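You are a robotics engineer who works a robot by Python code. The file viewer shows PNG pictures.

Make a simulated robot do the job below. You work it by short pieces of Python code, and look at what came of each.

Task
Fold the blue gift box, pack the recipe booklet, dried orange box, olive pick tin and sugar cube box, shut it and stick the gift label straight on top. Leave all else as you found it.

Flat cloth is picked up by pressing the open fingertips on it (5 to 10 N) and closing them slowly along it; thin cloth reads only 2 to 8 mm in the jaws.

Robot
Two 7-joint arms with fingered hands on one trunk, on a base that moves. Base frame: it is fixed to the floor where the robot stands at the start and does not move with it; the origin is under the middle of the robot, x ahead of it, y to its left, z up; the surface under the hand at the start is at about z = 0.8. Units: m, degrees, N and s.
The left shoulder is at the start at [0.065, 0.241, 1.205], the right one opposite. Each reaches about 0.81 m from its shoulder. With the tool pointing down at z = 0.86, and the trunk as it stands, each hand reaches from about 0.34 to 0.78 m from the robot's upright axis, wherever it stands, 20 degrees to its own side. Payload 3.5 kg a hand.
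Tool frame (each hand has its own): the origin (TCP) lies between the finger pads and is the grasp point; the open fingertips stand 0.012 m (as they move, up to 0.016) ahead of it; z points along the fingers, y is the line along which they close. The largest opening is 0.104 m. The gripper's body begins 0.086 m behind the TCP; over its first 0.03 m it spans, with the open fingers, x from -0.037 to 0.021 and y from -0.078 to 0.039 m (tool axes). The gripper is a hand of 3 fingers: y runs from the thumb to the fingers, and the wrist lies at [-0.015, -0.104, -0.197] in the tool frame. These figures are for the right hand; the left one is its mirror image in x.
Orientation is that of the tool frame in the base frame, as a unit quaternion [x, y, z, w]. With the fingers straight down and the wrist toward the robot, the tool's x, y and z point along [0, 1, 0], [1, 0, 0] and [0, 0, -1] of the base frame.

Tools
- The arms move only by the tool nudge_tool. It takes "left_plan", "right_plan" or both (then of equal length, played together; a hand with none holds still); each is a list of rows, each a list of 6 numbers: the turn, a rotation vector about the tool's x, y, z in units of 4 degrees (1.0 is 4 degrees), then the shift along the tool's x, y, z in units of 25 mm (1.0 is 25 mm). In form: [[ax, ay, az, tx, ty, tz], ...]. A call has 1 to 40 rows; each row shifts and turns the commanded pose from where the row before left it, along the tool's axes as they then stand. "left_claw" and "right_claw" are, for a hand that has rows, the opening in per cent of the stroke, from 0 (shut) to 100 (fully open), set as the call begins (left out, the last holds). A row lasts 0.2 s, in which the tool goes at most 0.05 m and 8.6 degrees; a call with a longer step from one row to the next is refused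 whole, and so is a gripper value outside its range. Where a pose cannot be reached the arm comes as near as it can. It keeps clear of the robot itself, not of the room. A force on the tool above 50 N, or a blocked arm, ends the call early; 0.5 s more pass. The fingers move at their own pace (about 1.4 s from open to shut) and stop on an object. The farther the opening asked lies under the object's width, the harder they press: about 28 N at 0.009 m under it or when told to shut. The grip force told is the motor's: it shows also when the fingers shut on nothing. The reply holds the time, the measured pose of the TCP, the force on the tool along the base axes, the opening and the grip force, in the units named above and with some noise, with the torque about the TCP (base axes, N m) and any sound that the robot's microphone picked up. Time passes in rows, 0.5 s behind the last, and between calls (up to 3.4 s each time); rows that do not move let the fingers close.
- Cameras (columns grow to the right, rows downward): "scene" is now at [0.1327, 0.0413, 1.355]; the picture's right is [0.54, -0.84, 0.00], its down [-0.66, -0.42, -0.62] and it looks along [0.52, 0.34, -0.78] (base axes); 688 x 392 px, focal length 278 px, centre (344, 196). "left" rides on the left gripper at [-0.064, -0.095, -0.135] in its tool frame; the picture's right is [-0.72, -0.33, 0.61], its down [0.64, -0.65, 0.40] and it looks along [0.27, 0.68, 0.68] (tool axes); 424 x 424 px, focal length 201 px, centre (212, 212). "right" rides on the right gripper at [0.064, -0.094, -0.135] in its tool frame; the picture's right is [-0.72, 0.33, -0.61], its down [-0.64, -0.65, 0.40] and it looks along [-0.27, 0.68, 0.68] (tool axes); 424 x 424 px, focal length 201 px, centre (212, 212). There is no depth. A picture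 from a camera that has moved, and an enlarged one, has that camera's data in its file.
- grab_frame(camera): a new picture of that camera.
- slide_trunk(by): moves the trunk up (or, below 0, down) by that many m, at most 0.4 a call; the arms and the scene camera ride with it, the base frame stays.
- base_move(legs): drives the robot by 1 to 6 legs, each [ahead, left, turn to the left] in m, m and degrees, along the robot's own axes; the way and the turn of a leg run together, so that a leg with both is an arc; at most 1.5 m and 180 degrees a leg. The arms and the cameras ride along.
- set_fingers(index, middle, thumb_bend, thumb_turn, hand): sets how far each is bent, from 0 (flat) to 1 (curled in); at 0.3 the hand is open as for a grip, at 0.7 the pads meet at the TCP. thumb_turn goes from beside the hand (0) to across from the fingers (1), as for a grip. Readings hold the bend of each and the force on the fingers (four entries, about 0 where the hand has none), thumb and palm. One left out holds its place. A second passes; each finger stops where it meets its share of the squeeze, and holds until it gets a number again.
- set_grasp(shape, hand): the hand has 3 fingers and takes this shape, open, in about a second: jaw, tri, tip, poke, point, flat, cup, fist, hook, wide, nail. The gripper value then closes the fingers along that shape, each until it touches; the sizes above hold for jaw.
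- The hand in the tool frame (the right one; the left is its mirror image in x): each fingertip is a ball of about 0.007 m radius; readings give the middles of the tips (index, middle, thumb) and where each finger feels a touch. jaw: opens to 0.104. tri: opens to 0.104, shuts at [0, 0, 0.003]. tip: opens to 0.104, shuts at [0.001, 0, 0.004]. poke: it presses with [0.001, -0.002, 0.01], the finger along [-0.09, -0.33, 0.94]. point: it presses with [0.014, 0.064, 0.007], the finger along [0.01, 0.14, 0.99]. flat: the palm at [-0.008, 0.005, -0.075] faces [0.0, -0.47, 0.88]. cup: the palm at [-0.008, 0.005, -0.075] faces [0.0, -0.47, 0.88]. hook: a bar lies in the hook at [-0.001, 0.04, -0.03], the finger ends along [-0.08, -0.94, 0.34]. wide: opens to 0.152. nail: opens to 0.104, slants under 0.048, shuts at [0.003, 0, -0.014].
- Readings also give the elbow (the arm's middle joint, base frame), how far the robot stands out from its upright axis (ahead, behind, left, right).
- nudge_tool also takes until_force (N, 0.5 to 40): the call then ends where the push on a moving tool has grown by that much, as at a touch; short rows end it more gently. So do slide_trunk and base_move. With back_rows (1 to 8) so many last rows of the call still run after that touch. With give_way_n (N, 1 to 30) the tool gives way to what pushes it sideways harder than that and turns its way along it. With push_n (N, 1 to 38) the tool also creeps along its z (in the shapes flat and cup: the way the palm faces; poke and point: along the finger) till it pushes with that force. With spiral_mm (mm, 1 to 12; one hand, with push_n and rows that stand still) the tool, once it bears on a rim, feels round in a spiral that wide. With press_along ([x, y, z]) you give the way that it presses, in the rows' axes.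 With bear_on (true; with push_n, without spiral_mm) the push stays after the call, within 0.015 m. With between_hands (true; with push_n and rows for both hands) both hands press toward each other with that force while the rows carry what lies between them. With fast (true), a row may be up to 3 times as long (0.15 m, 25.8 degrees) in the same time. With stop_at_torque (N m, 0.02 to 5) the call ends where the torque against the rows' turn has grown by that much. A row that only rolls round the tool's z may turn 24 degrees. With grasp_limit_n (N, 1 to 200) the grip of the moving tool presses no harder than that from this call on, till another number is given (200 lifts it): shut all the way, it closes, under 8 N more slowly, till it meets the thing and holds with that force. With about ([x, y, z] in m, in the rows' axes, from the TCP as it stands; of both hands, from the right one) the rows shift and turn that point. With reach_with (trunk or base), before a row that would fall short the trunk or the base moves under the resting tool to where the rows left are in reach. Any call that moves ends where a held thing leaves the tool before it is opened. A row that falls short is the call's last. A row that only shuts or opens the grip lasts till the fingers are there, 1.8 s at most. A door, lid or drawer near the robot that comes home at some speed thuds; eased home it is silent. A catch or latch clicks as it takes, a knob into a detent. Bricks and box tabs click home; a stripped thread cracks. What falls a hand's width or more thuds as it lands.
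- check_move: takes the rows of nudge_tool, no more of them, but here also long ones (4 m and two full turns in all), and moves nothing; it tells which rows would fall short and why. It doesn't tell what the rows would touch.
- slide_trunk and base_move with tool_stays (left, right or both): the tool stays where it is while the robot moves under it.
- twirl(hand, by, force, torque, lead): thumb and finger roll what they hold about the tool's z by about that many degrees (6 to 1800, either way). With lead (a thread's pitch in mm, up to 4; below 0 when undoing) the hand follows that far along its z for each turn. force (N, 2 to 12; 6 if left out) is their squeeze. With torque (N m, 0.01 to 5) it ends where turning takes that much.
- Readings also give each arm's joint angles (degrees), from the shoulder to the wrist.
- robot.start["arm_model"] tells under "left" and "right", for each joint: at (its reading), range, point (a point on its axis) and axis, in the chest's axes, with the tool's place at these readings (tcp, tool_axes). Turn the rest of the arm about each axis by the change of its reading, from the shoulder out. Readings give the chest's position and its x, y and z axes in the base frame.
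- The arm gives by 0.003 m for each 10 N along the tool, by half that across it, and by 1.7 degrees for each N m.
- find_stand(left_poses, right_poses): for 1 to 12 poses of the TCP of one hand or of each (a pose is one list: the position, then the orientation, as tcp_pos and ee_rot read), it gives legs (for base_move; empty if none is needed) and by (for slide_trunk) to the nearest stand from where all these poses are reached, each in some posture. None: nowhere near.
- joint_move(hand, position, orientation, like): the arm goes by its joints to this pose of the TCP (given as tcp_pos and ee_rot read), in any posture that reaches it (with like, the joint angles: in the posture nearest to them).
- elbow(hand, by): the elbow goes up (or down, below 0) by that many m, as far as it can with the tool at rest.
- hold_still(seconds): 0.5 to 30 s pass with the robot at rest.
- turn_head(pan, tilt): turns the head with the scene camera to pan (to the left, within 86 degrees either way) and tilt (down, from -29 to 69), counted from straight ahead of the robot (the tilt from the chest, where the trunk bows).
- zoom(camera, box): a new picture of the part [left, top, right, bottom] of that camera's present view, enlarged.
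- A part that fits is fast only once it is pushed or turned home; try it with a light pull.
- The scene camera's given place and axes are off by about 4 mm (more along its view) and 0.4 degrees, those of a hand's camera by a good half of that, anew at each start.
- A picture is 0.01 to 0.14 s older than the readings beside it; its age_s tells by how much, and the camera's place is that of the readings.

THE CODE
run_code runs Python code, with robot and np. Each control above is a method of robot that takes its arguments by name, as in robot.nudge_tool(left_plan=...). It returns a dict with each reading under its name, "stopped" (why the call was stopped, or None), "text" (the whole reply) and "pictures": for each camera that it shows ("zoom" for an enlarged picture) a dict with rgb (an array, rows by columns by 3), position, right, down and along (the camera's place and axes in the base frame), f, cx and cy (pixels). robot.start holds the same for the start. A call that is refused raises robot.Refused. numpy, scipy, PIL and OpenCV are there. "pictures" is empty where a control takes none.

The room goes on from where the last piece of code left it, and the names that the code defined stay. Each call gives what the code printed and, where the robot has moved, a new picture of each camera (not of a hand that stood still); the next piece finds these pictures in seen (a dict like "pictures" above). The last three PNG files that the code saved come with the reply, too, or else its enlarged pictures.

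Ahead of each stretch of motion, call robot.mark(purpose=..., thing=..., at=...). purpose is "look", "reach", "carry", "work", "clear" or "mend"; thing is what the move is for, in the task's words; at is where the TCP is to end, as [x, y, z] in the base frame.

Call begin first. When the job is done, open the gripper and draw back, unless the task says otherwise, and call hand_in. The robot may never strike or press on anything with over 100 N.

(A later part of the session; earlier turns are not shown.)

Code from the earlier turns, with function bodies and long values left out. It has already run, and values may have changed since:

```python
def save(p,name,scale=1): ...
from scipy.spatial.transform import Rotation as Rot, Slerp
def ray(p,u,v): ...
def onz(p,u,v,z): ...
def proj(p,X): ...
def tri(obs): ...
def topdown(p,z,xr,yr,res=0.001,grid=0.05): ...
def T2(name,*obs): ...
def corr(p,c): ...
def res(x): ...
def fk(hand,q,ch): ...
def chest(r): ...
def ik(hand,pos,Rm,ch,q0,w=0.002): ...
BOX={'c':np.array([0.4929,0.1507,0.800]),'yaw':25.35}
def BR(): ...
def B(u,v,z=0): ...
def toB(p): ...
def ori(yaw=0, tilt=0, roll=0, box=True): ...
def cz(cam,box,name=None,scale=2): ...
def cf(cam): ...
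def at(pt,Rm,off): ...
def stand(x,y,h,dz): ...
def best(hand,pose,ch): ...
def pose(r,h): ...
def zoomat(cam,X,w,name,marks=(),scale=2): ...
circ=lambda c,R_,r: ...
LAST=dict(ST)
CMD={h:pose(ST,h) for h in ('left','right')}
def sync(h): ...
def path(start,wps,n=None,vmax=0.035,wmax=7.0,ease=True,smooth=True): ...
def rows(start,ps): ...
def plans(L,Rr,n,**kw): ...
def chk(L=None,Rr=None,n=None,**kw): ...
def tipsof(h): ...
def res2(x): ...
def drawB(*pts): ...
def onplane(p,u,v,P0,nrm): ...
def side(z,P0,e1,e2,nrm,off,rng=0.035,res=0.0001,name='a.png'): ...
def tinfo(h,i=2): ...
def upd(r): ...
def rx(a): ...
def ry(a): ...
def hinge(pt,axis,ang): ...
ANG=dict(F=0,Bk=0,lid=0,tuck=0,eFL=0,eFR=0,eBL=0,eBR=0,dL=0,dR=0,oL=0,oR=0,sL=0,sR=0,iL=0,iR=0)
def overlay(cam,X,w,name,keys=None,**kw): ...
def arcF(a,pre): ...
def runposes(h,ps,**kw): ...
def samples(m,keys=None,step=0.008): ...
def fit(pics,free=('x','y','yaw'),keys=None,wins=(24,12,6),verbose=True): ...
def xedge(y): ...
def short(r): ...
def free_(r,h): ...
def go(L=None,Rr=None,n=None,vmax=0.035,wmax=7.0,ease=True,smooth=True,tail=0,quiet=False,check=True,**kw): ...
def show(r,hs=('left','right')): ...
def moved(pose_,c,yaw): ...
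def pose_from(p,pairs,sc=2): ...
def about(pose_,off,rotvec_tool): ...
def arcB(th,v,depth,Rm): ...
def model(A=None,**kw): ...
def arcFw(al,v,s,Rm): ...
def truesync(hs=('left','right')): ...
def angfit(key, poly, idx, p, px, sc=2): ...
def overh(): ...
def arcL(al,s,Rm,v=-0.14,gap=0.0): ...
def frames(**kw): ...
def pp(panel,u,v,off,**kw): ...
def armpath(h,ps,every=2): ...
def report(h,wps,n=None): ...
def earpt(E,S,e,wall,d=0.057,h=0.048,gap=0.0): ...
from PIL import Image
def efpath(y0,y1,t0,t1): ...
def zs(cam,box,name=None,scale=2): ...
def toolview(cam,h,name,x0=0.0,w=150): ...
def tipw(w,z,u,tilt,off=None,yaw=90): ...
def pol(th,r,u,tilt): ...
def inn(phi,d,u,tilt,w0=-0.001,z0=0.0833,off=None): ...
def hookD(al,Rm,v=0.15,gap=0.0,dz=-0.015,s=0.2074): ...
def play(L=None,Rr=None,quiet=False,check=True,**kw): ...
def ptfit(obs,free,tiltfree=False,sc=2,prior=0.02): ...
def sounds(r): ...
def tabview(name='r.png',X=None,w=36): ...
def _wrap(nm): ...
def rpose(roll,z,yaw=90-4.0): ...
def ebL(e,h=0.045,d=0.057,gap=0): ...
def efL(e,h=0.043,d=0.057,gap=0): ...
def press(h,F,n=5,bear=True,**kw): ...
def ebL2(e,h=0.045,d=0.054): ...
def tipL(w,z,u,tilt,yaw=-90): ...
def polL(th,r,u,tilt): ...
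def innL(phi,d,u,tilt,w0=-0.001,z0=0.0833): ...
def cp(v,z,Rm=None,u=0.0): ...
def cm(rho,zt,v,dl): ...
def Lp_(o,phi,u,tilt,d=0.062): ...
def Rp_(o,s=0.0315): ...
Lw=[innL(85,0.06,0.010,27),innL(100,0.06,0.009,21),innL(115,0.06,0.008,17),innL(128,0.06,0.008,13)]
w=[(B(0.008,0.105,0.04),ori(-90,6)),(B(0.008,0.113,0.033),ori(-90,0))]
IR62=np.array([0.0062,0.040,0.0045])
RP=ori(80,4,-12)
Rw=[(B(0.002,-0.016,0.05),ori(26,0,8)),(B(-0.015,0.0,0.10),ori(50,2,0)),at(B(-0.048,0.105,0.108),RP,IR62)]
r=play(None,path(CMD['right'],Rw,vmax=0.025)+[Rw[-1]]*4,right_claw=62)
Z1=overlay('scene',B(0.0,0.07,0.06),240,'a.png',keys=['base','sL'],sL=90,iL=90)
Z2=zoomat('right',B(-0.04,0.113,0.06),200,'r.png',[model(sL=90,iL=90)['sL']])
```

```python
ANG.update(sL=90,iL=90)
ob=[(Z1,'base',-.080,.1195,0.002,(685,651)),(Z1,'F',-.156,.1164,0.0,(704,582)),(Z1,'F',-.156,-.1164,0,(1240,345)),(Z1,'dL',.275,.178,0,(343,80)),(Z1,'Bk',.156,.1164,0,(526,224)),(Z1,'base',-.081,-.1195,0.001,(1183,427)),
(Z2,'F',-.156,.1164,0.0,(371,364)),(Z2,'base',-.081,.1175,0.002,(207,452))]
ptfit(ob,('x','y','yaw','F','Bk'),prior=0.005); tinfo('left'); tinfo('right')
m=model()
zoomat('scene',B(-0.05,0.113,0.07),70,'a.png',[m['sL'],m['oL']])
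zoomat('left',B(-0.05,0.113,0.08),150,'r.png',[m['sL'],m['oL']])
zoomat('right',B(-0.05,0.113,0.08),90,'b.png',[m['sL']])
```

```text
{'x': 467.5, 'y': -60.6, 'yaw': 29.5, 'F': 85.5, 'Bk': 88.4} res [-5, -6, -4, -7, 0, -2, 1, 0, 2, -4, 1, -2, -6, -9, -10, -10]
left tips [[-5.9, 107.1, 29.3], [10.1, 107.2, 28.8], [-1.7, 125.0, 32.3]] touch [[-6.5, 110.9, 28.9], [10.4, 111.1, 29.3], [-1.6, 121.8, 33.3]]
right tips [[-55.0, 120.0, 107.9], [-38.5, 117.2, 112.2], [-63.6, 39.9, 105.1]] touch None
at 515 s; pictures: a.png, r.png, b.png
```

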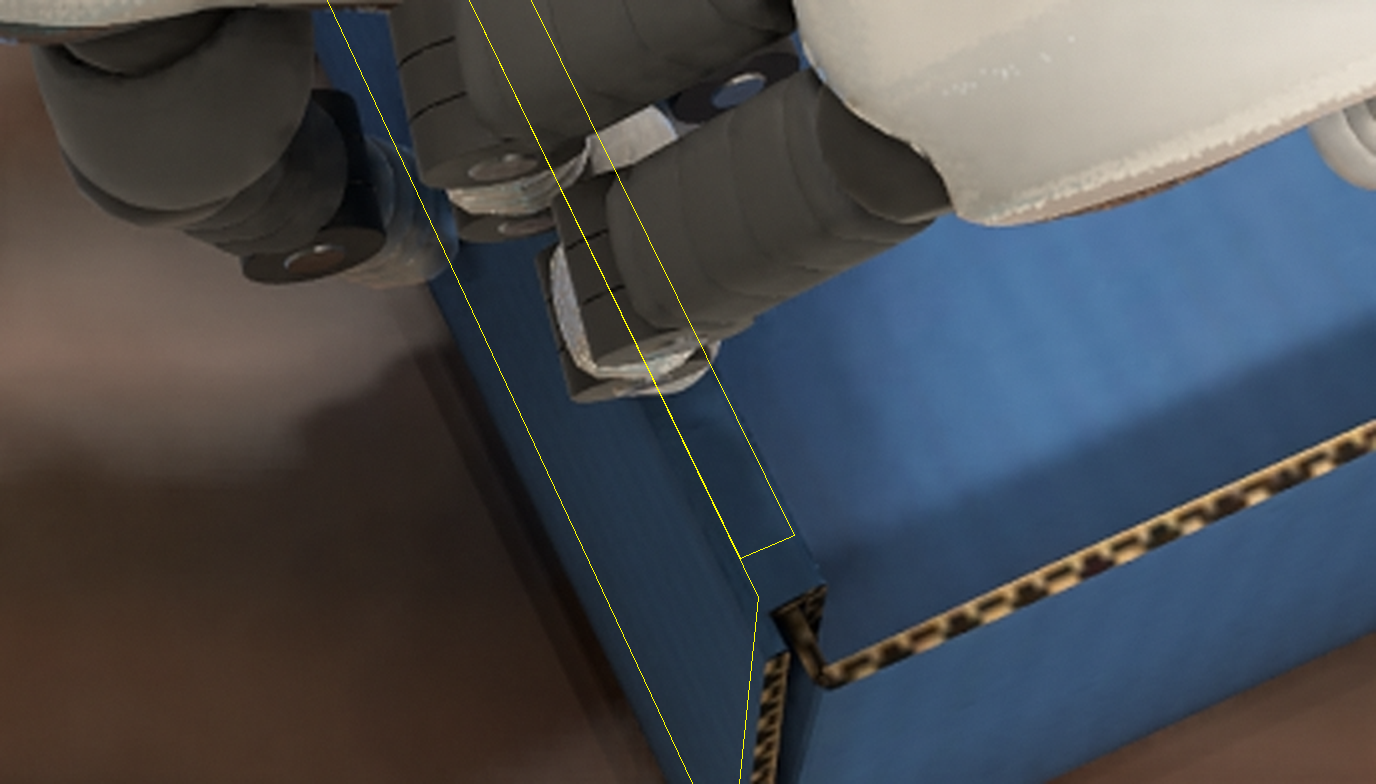

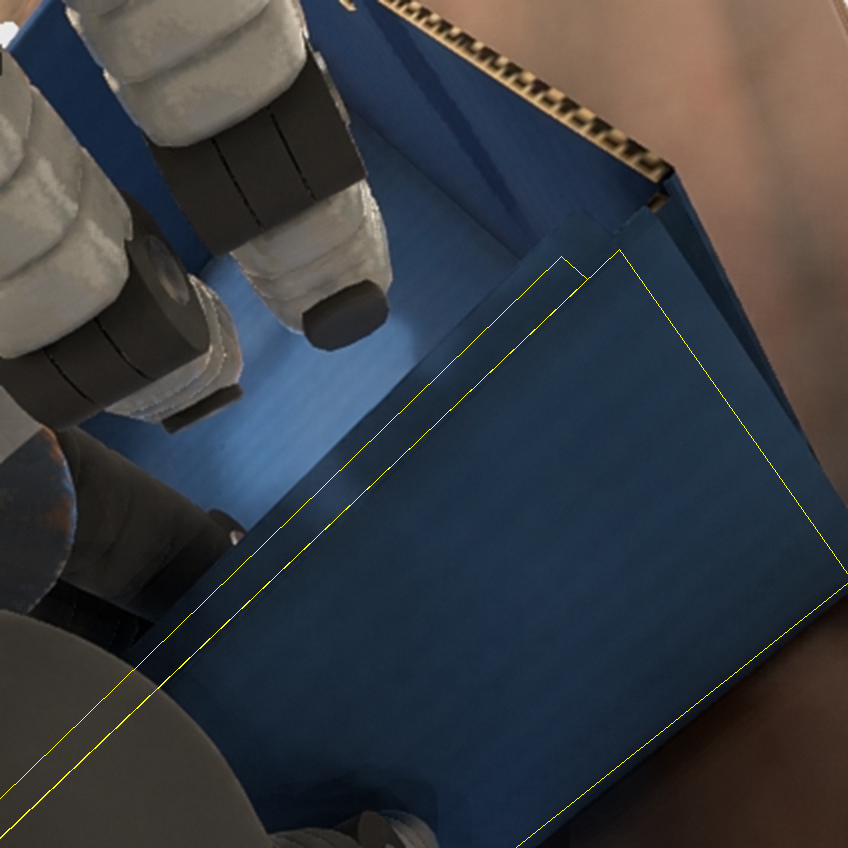

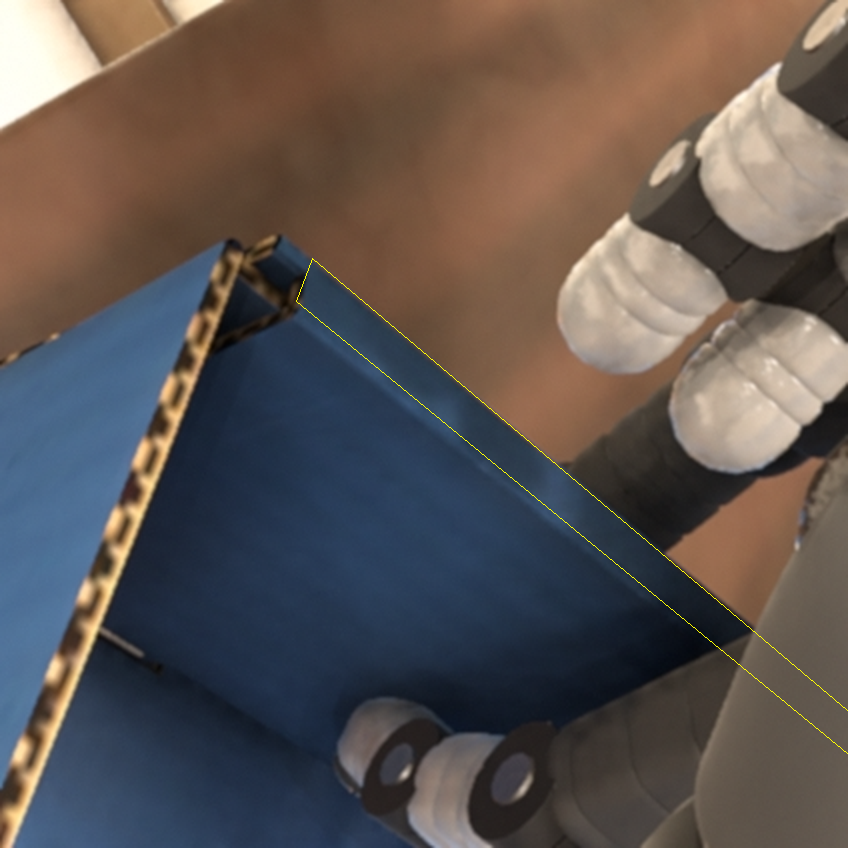

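```python
IR62=np.array(LAST['right_fingertips'][0])
w=[at(B(-0.057,0.1138,0.098),ori(80,2,-12),IR62),at(B(-0.057,0.1135,0.094),ori(80,2,-12),IR62)]
robot.mark(purpose='work',thing='blue gift box: press the left tabs home',at=[float(x) for x in w[-1][0]])
r=play([CMD['left']]*4,path(CMD['right'],w,4),grasp_limit_n=14)
r=press('right',26,n=8,bear=False); tinfo('left')
zoomat('right',B(-0.04,0.113,0.04),120,'b.png'); zoomat('left',B(-0.05,0.113,0.08),150,'r.png')
```

```text
t 516.5 stopped: 
  left B [ -0.3 128.5  31.8] err [-0.7  1.  -1.2] 0.2deg F(B) [-0.19 -0.12 -0.1 ] w 0.0151 g 14.8 ff [4.6, 5.1, 0.1, 0.0, 9.7, 0.0] q [16, 14, -32, 99, 35, -69, -29]
  right B [-58.4  74.2  97.4] err [ 0.4  0.6 -0.8] 0.3deg F(B) [-0.45  0.02 -1.5 ] w 0.0629 g 0.1 ff [0.0, 0.1, 0.1, 0.0, 0.0, 0.0] q [57, 33, -80, 102, 82, -51, -56]
t 518.5 stopped: 
  right B [-57.8  79.1  90.7] err [0. 0. 0.] 0.0deg Fmean(B) [-3.7  -0.65 18.66] w 0.0638 g 0.1 ff [27.4, 0.9, 0.0, 0.1, 0.0, 0.1] q [55, 33, -79, 99, 85, -49, -61]
right tips [[-56.8, 120.6, 88.8], [-40.4, 115.0, 92.3], [-63.8, 39.0, 84.3]] touch [[-57.0, 123.6, 81.8], [-42.4, 117.0, 84.6], None]
left tips [[-5.6, 108.1, 30.8], [10.2, 108.2, 29.2], [-0.1, 128.4, 32.4]] touch [[-6.8, 113.2, 30.2], [9.9, 113.0, 29.7], [-0.7, 123.0, 32.3]]
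at 519 s; pictures: scene, right, left, b.png, r.png
```

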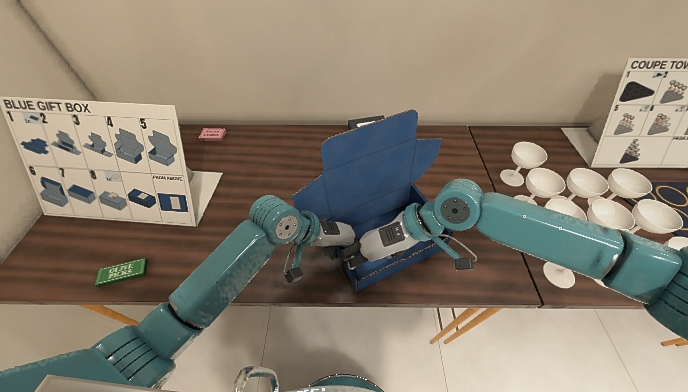

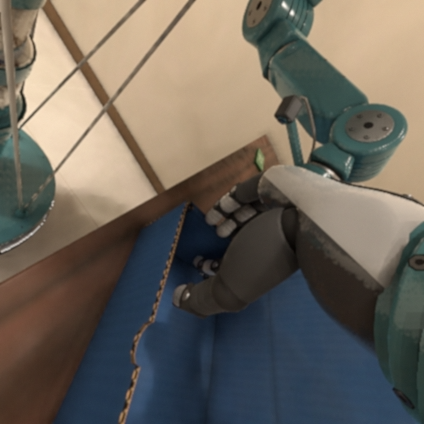

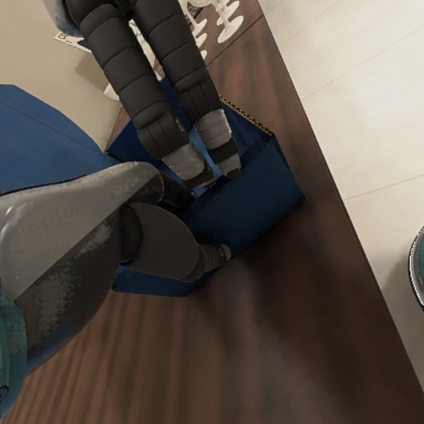

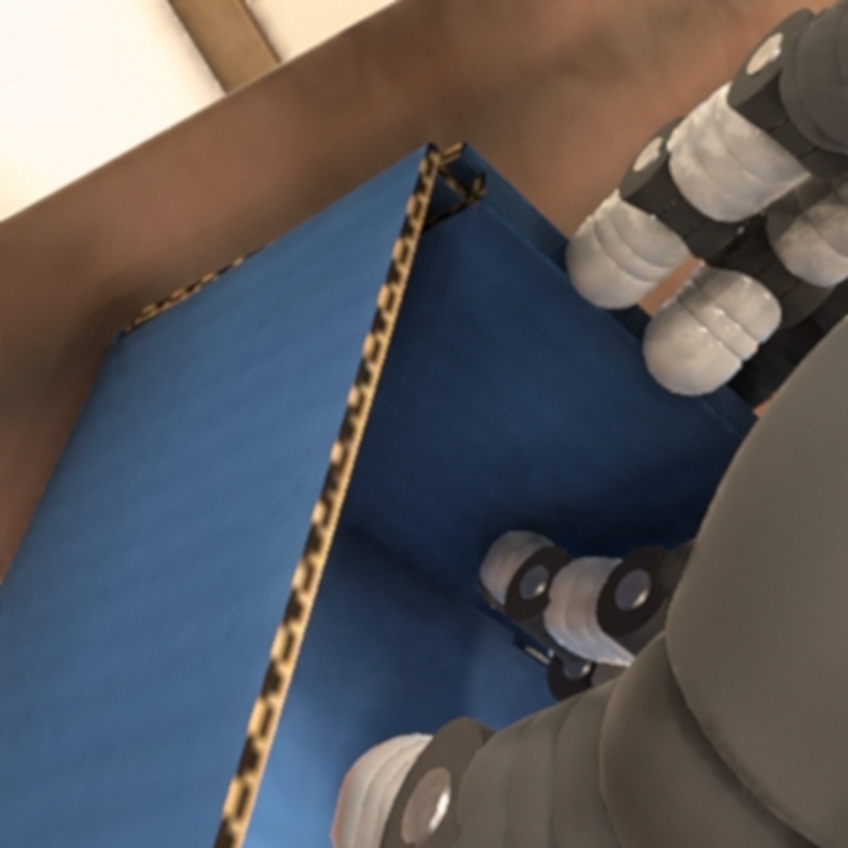

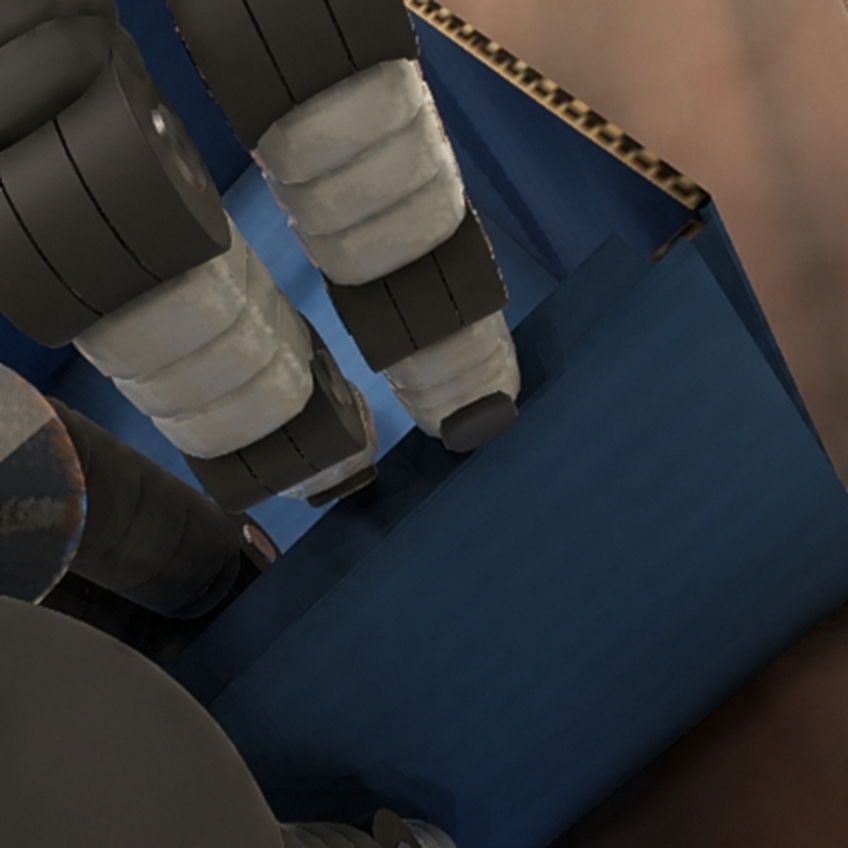

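```python
truesync(('right',)); pc,Rc=CMD['right']; print('cmd tip',toB(pc+Rc@IR62),'meas',toB(tipsof('right')[0]),LAST['right_fingertips'][0])
w=[at(B(-0.057,0.1125,0.091),ori(80,2,-12),IR62),at(B(-0.057,0.1118,0.0965),ori(80,2,-12),IR62)]
r=play(None,path(CMD['right'],w,4)); tinfo('right'); tinfo('left')
m=model()
zoomat('scene',B(-0.05,0.113,0.07),70,'a.png',[m['sL'],m['oL']])
zoomat('left',B(-0.05,0.113,0.08),150,'r.png',[m['sL'],m['oL']])
zoomat('right',B(-0.05,0.113,0.06),110,'b.png',[m['sL']])
```

```text
cmd tip [-0.05609385  0.11410393  0.07129088] meas [-0.05677866  0.12060745  0.08876766] [0.0065, 0.0409, 0.004]
t 519.9 stopped: 
  right B [-58.7  72.9 101.8] err [-0.   1.1  1.1] 0.1deg F(B) [0.1  0.17 0.7 ] w 0.0624 g 0.1 ff [0.0, 0.0, 0.0, 0.1, 0.1, 0.1] q [57, 34, -80, 102, 82, -51, -56]
right tips [[-58.0, 111.1, 97.3], [-40.9, 110.2, 102.1], [-64.7, 33.8, 97.6]] touch None
left tips [[-5.5, 107.1, 29.4], [9.8, 108.0, 28.9], [-2.2, 127.5, 31.3]] touch [[-6.4, 111.1, 29.9], [9.9, 114.2, 29.1], [-0.6, 121.9, 30.9]]
at 520 s; pictures: scene, right, a.png, r.png, b.png
```

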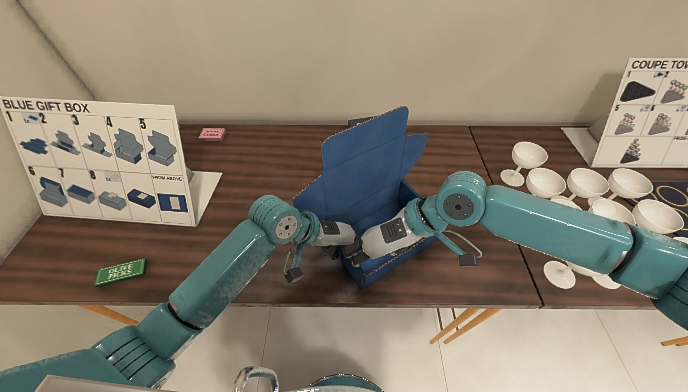

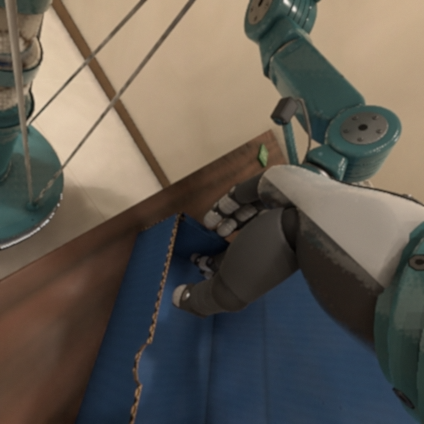

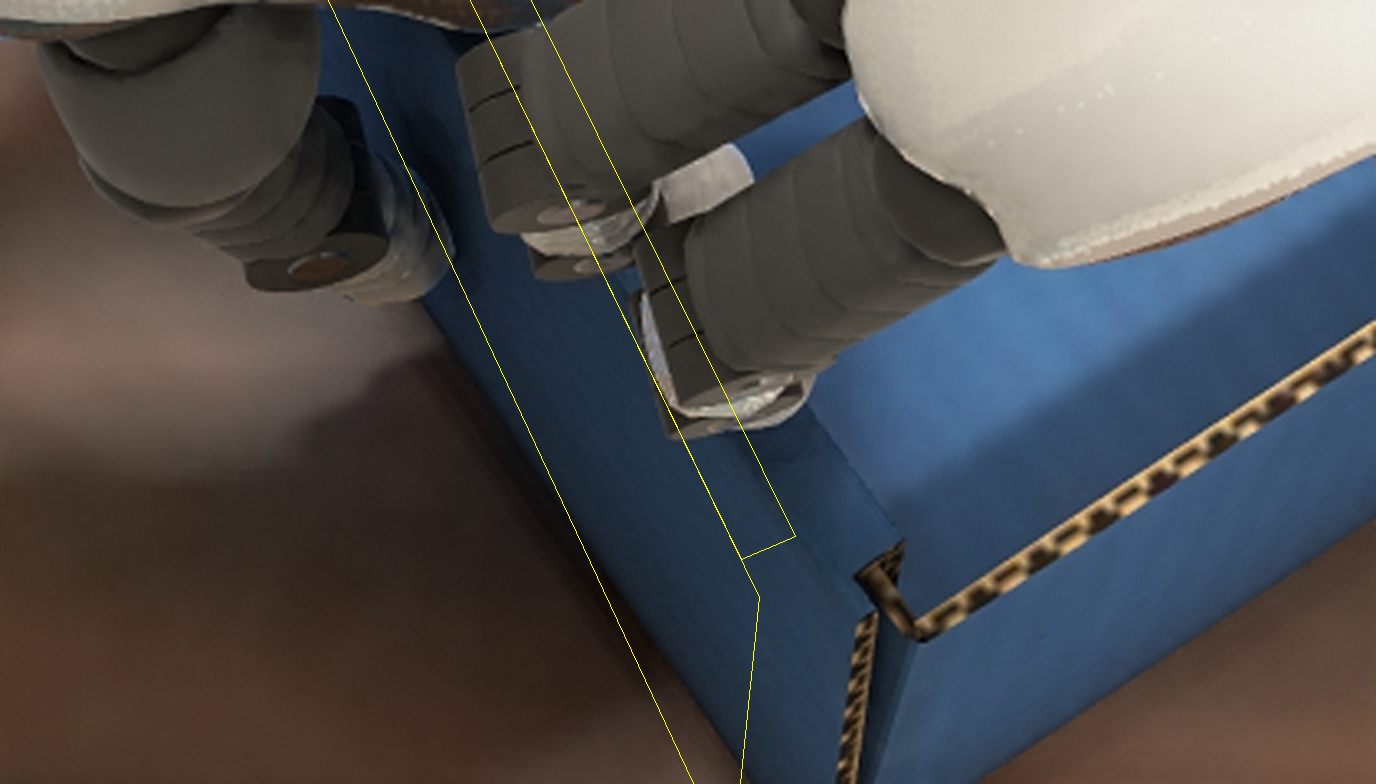

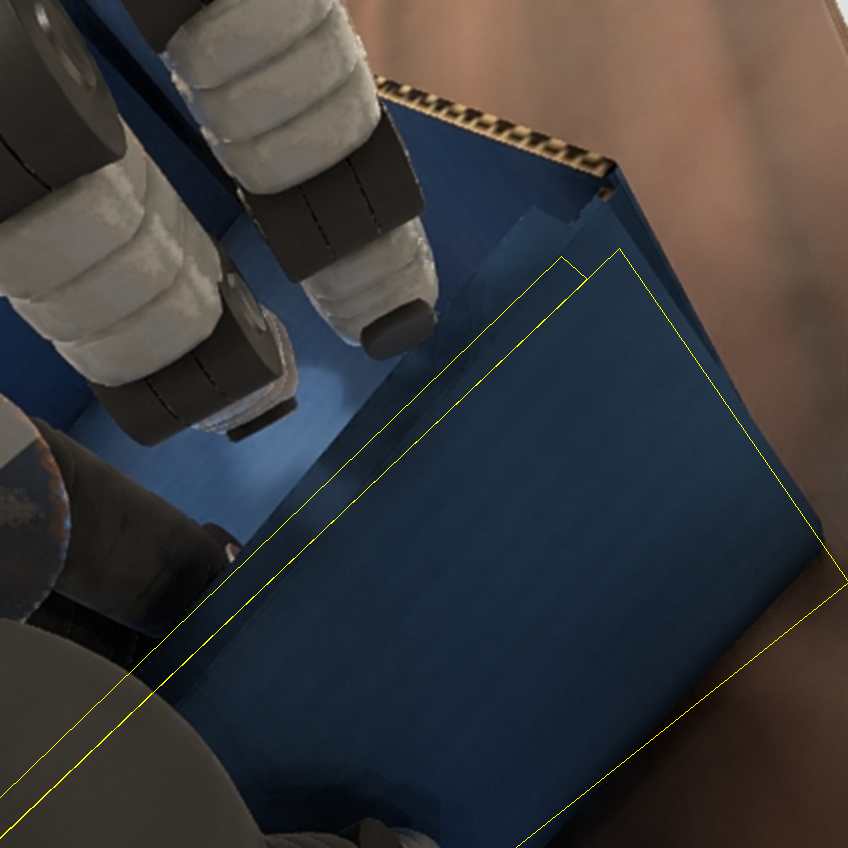

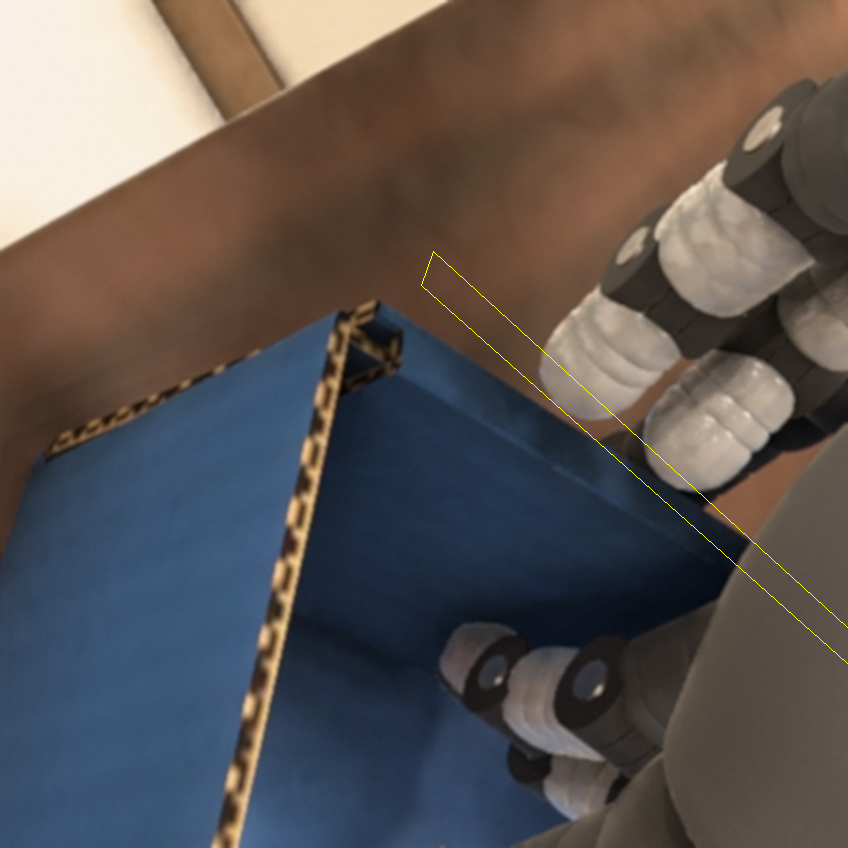

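```python
Za=zoomat('scene',B(-0.05,0.113,0.07),70,None); Zl=zoomat('left',B(-0.05,0.113,0.08),150,None); Zr=zoomat('right',B(-0.05,0.113,0.06),110,None)
Z1=zoomat('scene',B(0.02,0.0,0.09),300,'a.png')
```

```text
at 520 s; pictures: a.png
```

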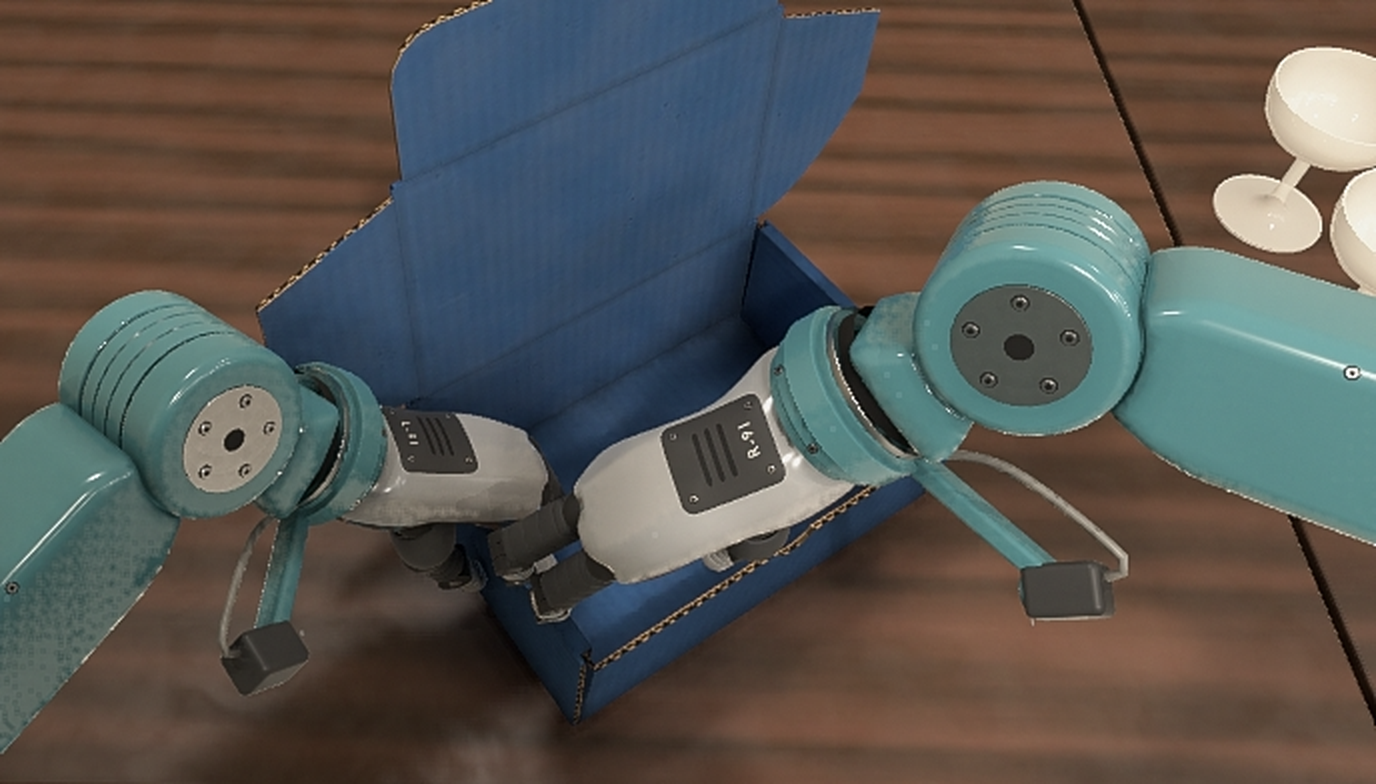

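```python
ob=[(Z1,'base',-.080,.1195,0.002,(574,725)),(Z1,'F',-.156,.1164,0.0,(596,668)),(Z1,'dL',.275,.178,0,(259,311)),(Z1,'dR',.275,-.178,0,(879,12)),(Z1,'lid',.3085,.1083,0,(392,183)),(Z1,'base',.078,-.109,0,(741,313)),
(Za,'F',-.156,.1164,0,(920,637)),(Zl,'F',-.156,.1164,0,(615,166)),(Zr,'F',-.156,.1164,0,(343,318)),(Zl,'base',-.080,.1195,0.002,(823,538)),(Zr,'base',-.081,.1175,0.002,(42,460))]
ptfit(ob,('x','y','yaw','F','Bk'),True,prior=0.005); tinfo('left'); tinfo('right')
def tri2(obs,sc=2):
    A=np.zeros((3,3)); b=np.zeros(3)
    for p,(u,v) in obs:
        o,d=ray(p,u/sc,v/sc); d=d/np.linalg.norm(d); M=np.eye(3)-np.outer(d,d); A+=M; b+=M@o
    X=np.linalg.solve(A,b); return X,[np.round(proj(p,X)*sc-np.array(px),1).tolist() for p,px in obs]
X,e=tri2([(Za,(904,541)),(Zl,(528,205)),(Zr,(400,368))]); print('inner corner',np.round(toB(X)*1000,1),e)
X,e=tri2([(Za,(868,614)),(Zl,(607,198)),(Zr,(380,302))]); print('outer corner',np.round(toB(X)*1000,1),e)
```

```text
{'x': 482.3, 'y': -53.1, 'yaw': 37.5, 'F': 79.8, 'Bk': 89.7, 'roll': -0.8, 'pitch': 3.6, 'dz': -2.7} res [1, -8, 0, -3, -1, -7, 1, 1, -1, 2, -2, 0, 0, -22, 0, 0, -20, -31, -14, 1, -20, -8]
left tips [[-6.8, 109.9, 29.4], [8.5, 108.6, 28.9], [-0.6, 129.6, 31.3]] touch [[-7.0, 114.0, 29.9], [9.5, 114.7, 29.1], [0.2, 123.8, 30.9]]
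right tips [[-58.1, 121.2, 97.3], [-41.4, 117.9, 102.1], [-75.6, 45.6, 97.6]] touch None
inner corner [-77.2 112.9  82.6] [[2.0, -32.0], [0.4, 4.2], [-17.8, -18.4]]
outer corner [-81.8 120.8  81.2] [[-0.7, -25.1], [-7.5, 5.4], [-19.2, -18.5]]
at 520 s; pictures: none, as the robot has not moved
```

```python
def ball(p,X,r=0.007):
    d=X-p['position']; d/=np.linalg.norm(d); a=np.cross(d,[0,0,1.]); a/=np.linalg.norm(a); b=np.cross(d,a)
    return np.array([X+r*(a*np.cos(t)+b*np.sin(t)) for t in np.linspace(0,2*np.pi,25)])
T=tipsof('right')
ln=[np.array([B(-0.079,v,0.0835),B(-0.02,v,0.0835)]) for v in (0.110,0.115,0.120)]
for cam,nm,w_ in (('left','r.png',110),('right','b.png',80),('scene','a.png',58)):
    p=cf(cam); zoomat(cam,B(-0.06,0.116,0.088),w_,nm,[ball(p,T[0]),ball(p,T[1])]+ln)
```

```text
at 520 s; pictures: r.png, b.png, a.png
```

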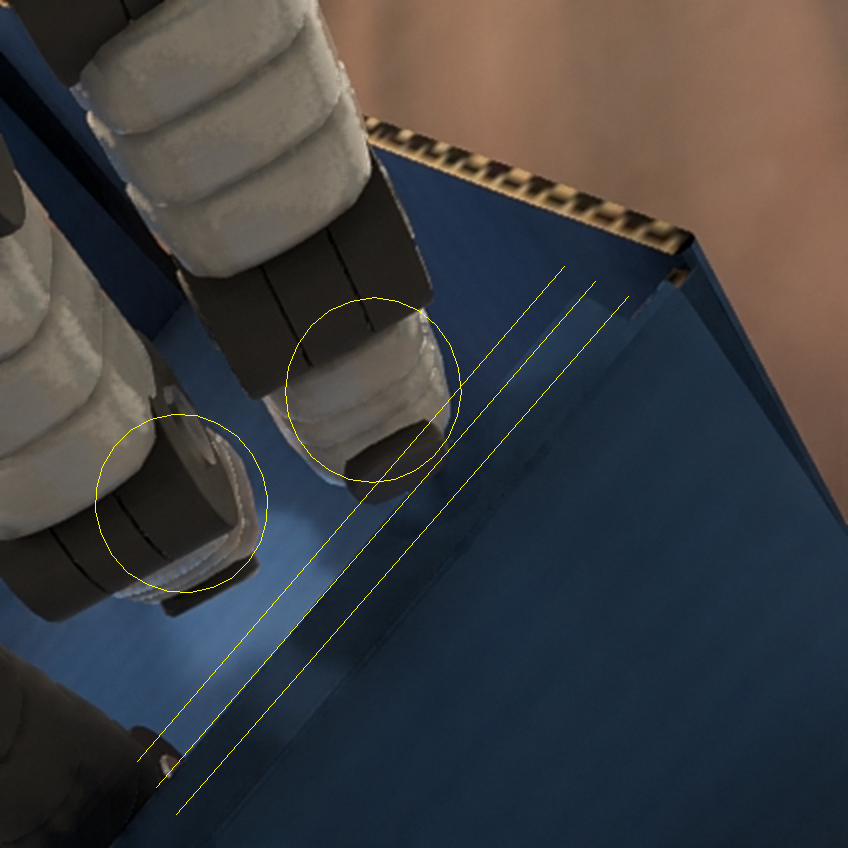

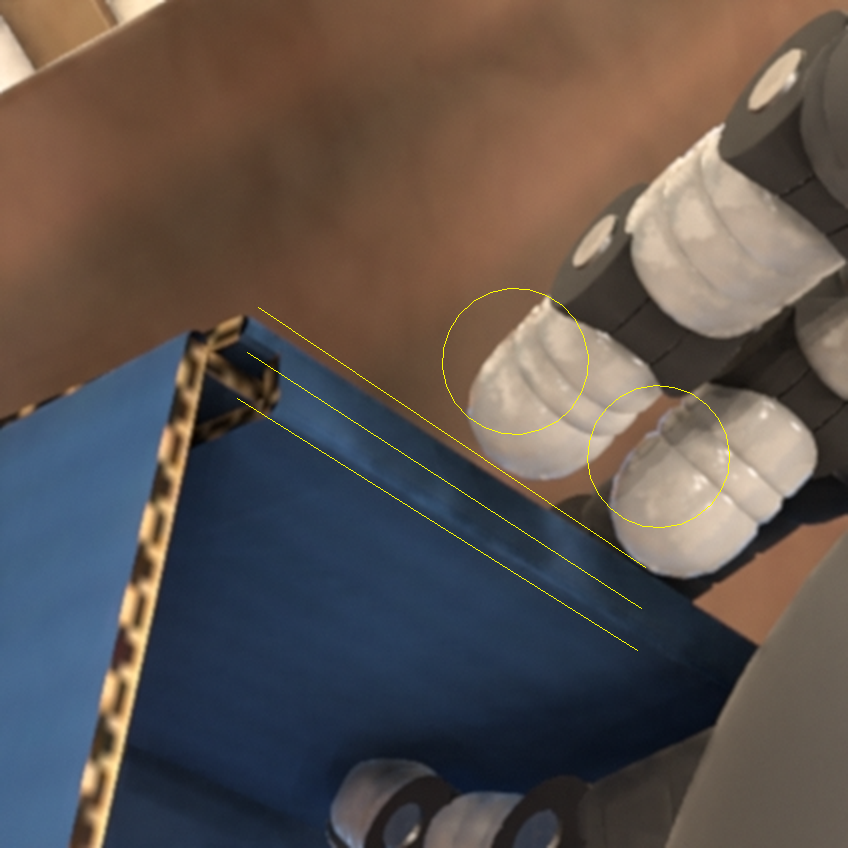

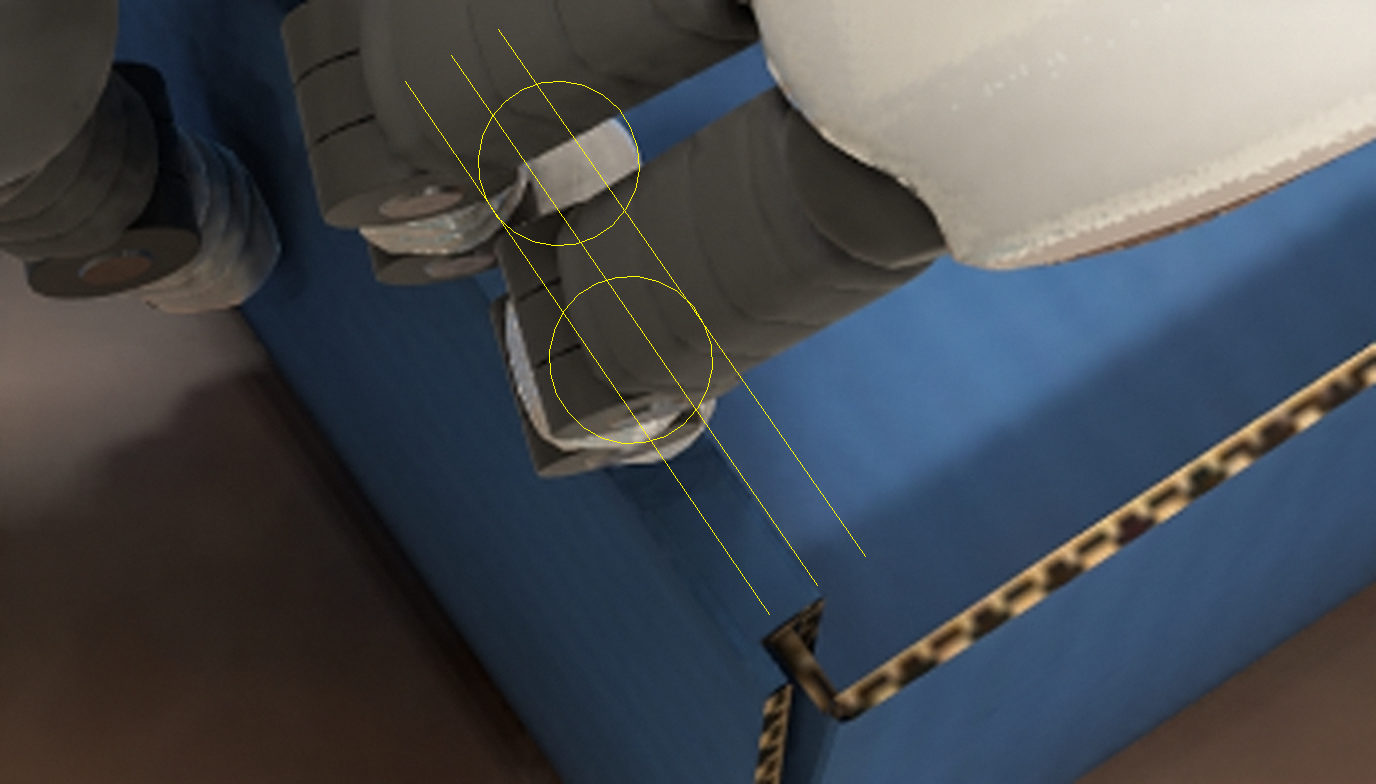

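```python
Rc=CMD['right'][1]; IR62=np.array(LAST['right_fingertips'][0])
off=toB(tipsof('right')[0])-toB(CMD['right'][0]+Rc@IR62); print(off)
def pr(v,z,u=-0.057): return at(B(u,v,z),Rc,IR62)
ps=[pr(0.1185,0.0975),pr(0.1165,0.096),pr(0.1163,0.093)]+[pr(0.1163-0.0062*f,0.0915-0.019*f,-0.057-0.002*f) for f in (0.1,0.25,0.4,0.55,0.7,0.85,1.0)]
r=play(None,ps+[ps[-1]]*2); tinfo('right'); tinfo('left')
zoomat('left',B(-0.06,0.116,0.088),130,'r.png'); zoomat('right',B(-0.03,0.113,0.04),130,'b.png')
```

```text
[0.0001183  0.00106375 0.00114132]
t 522.7 stopped: 
  right B [-65.1  76.4  89.2] err [ 0.   4.1 12.2] 2.4deg Fmean(B) [-3.92  1.26 23.34] w 0.0647 g 0.0 ff [24.0, 0.0, 0.1, 0.1, 0.0, 0.0] q [55, 34, -78, 98, 86, -50, -63]
right tips [[-57.3, 118.4, 87.5], [-42.5, 111.0, 91.2], [-75.9, 37.8, 83.6]] touch [[-56.6, 120.8, 80.3], None, None]
left tips [[-7.1, 110.0, 29.3], [9.8, 110.0, 29.6], [-0.5, 128.3, 31.1]] touch [[-6.8, 114.4, 30.0], [9.2, 115.3, 29.7], [-0.2, 124.1, 31.5]]
at 523 s; pictures: scene, right, r.png, b.png
```

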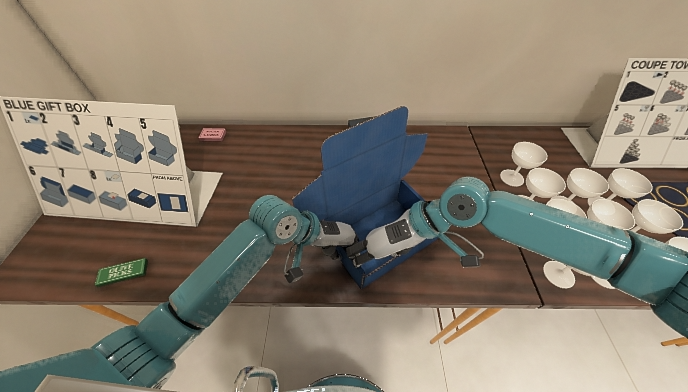

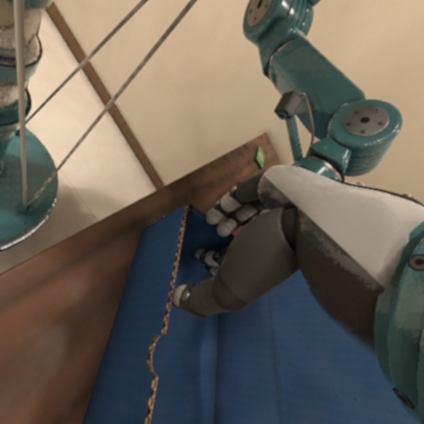

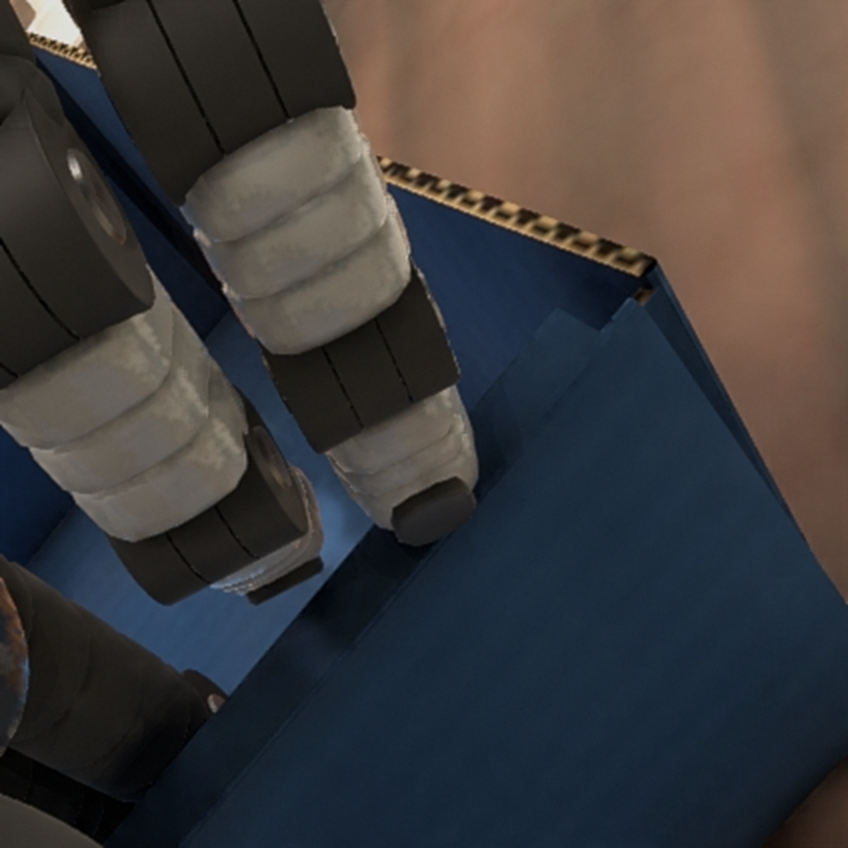

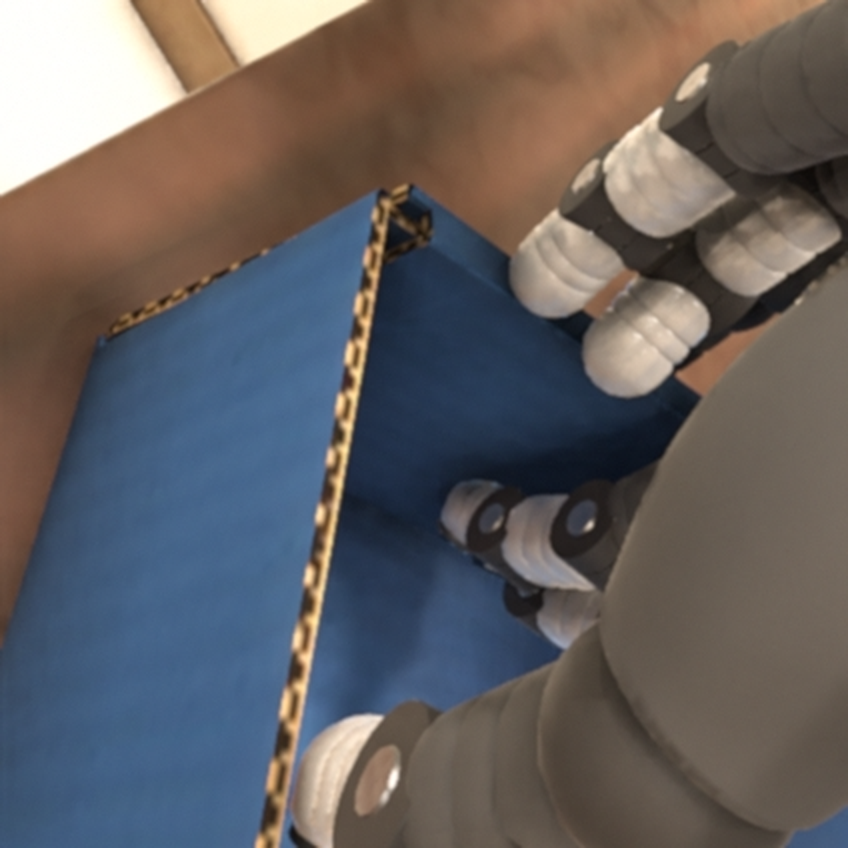

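```python
Rc2=Rc@Rot.from_rotvec([np.radians(0),0,0]).as_matrix()
def pr2(v,z,u,t): return at(B(u,v,z),ori(72,2+t,-12),IR62)
print(np.degrees(Rot.from_matrix(Rc.T@ori(72,2,-12)).magnitude()))
ps=[pr2(0.1101-0.0055*f,0.0725-0.009*f,-0.059-0.001*f,-1.5*f) for f in (0.2,0.4,0.6,0.8,1.0)]
r=play(None,ps+[ps[-1]]*3); tinfo('right'); tinfo('left')
zoomat('left',B(-0.06,0.116,0.088),130,'r.png'); zoomat('right',B(-0.03,0.113,0.04),130,'b.png')
```

```text
0.03752004999512831
t 524.8 stopped: 
  right B [-64.5  76.5  90.1] err [ 1.7  9.5 21.1] 4.0deg Fmean(B) [-4.75  5.52 37.08] w 0.0646 g 0.1 ff [38.4, 0.0, 0.0, 0.0, 0.1, 0.0] q [55, 34, -78, 98, 86, -50, -64]
right tips [[-56.7, 118.4, 88.4], [-41.9, 111.0, 92.2], [-75.3, 37.9, 84.5]] touch [[-57.5, 122.6, 80.6], None, None]
left tips [[-8.5, 107.9, 30.7], [8.9, 108.7, 29.0], [0.4, 128.6, 32.5]] touch [[-7.7, 113.5, 31.9], [8.4, 112.8, 31.9], [0.8, 122.2, 32.1]]
at 525 s; pictures: scene, r.png, b.png
```

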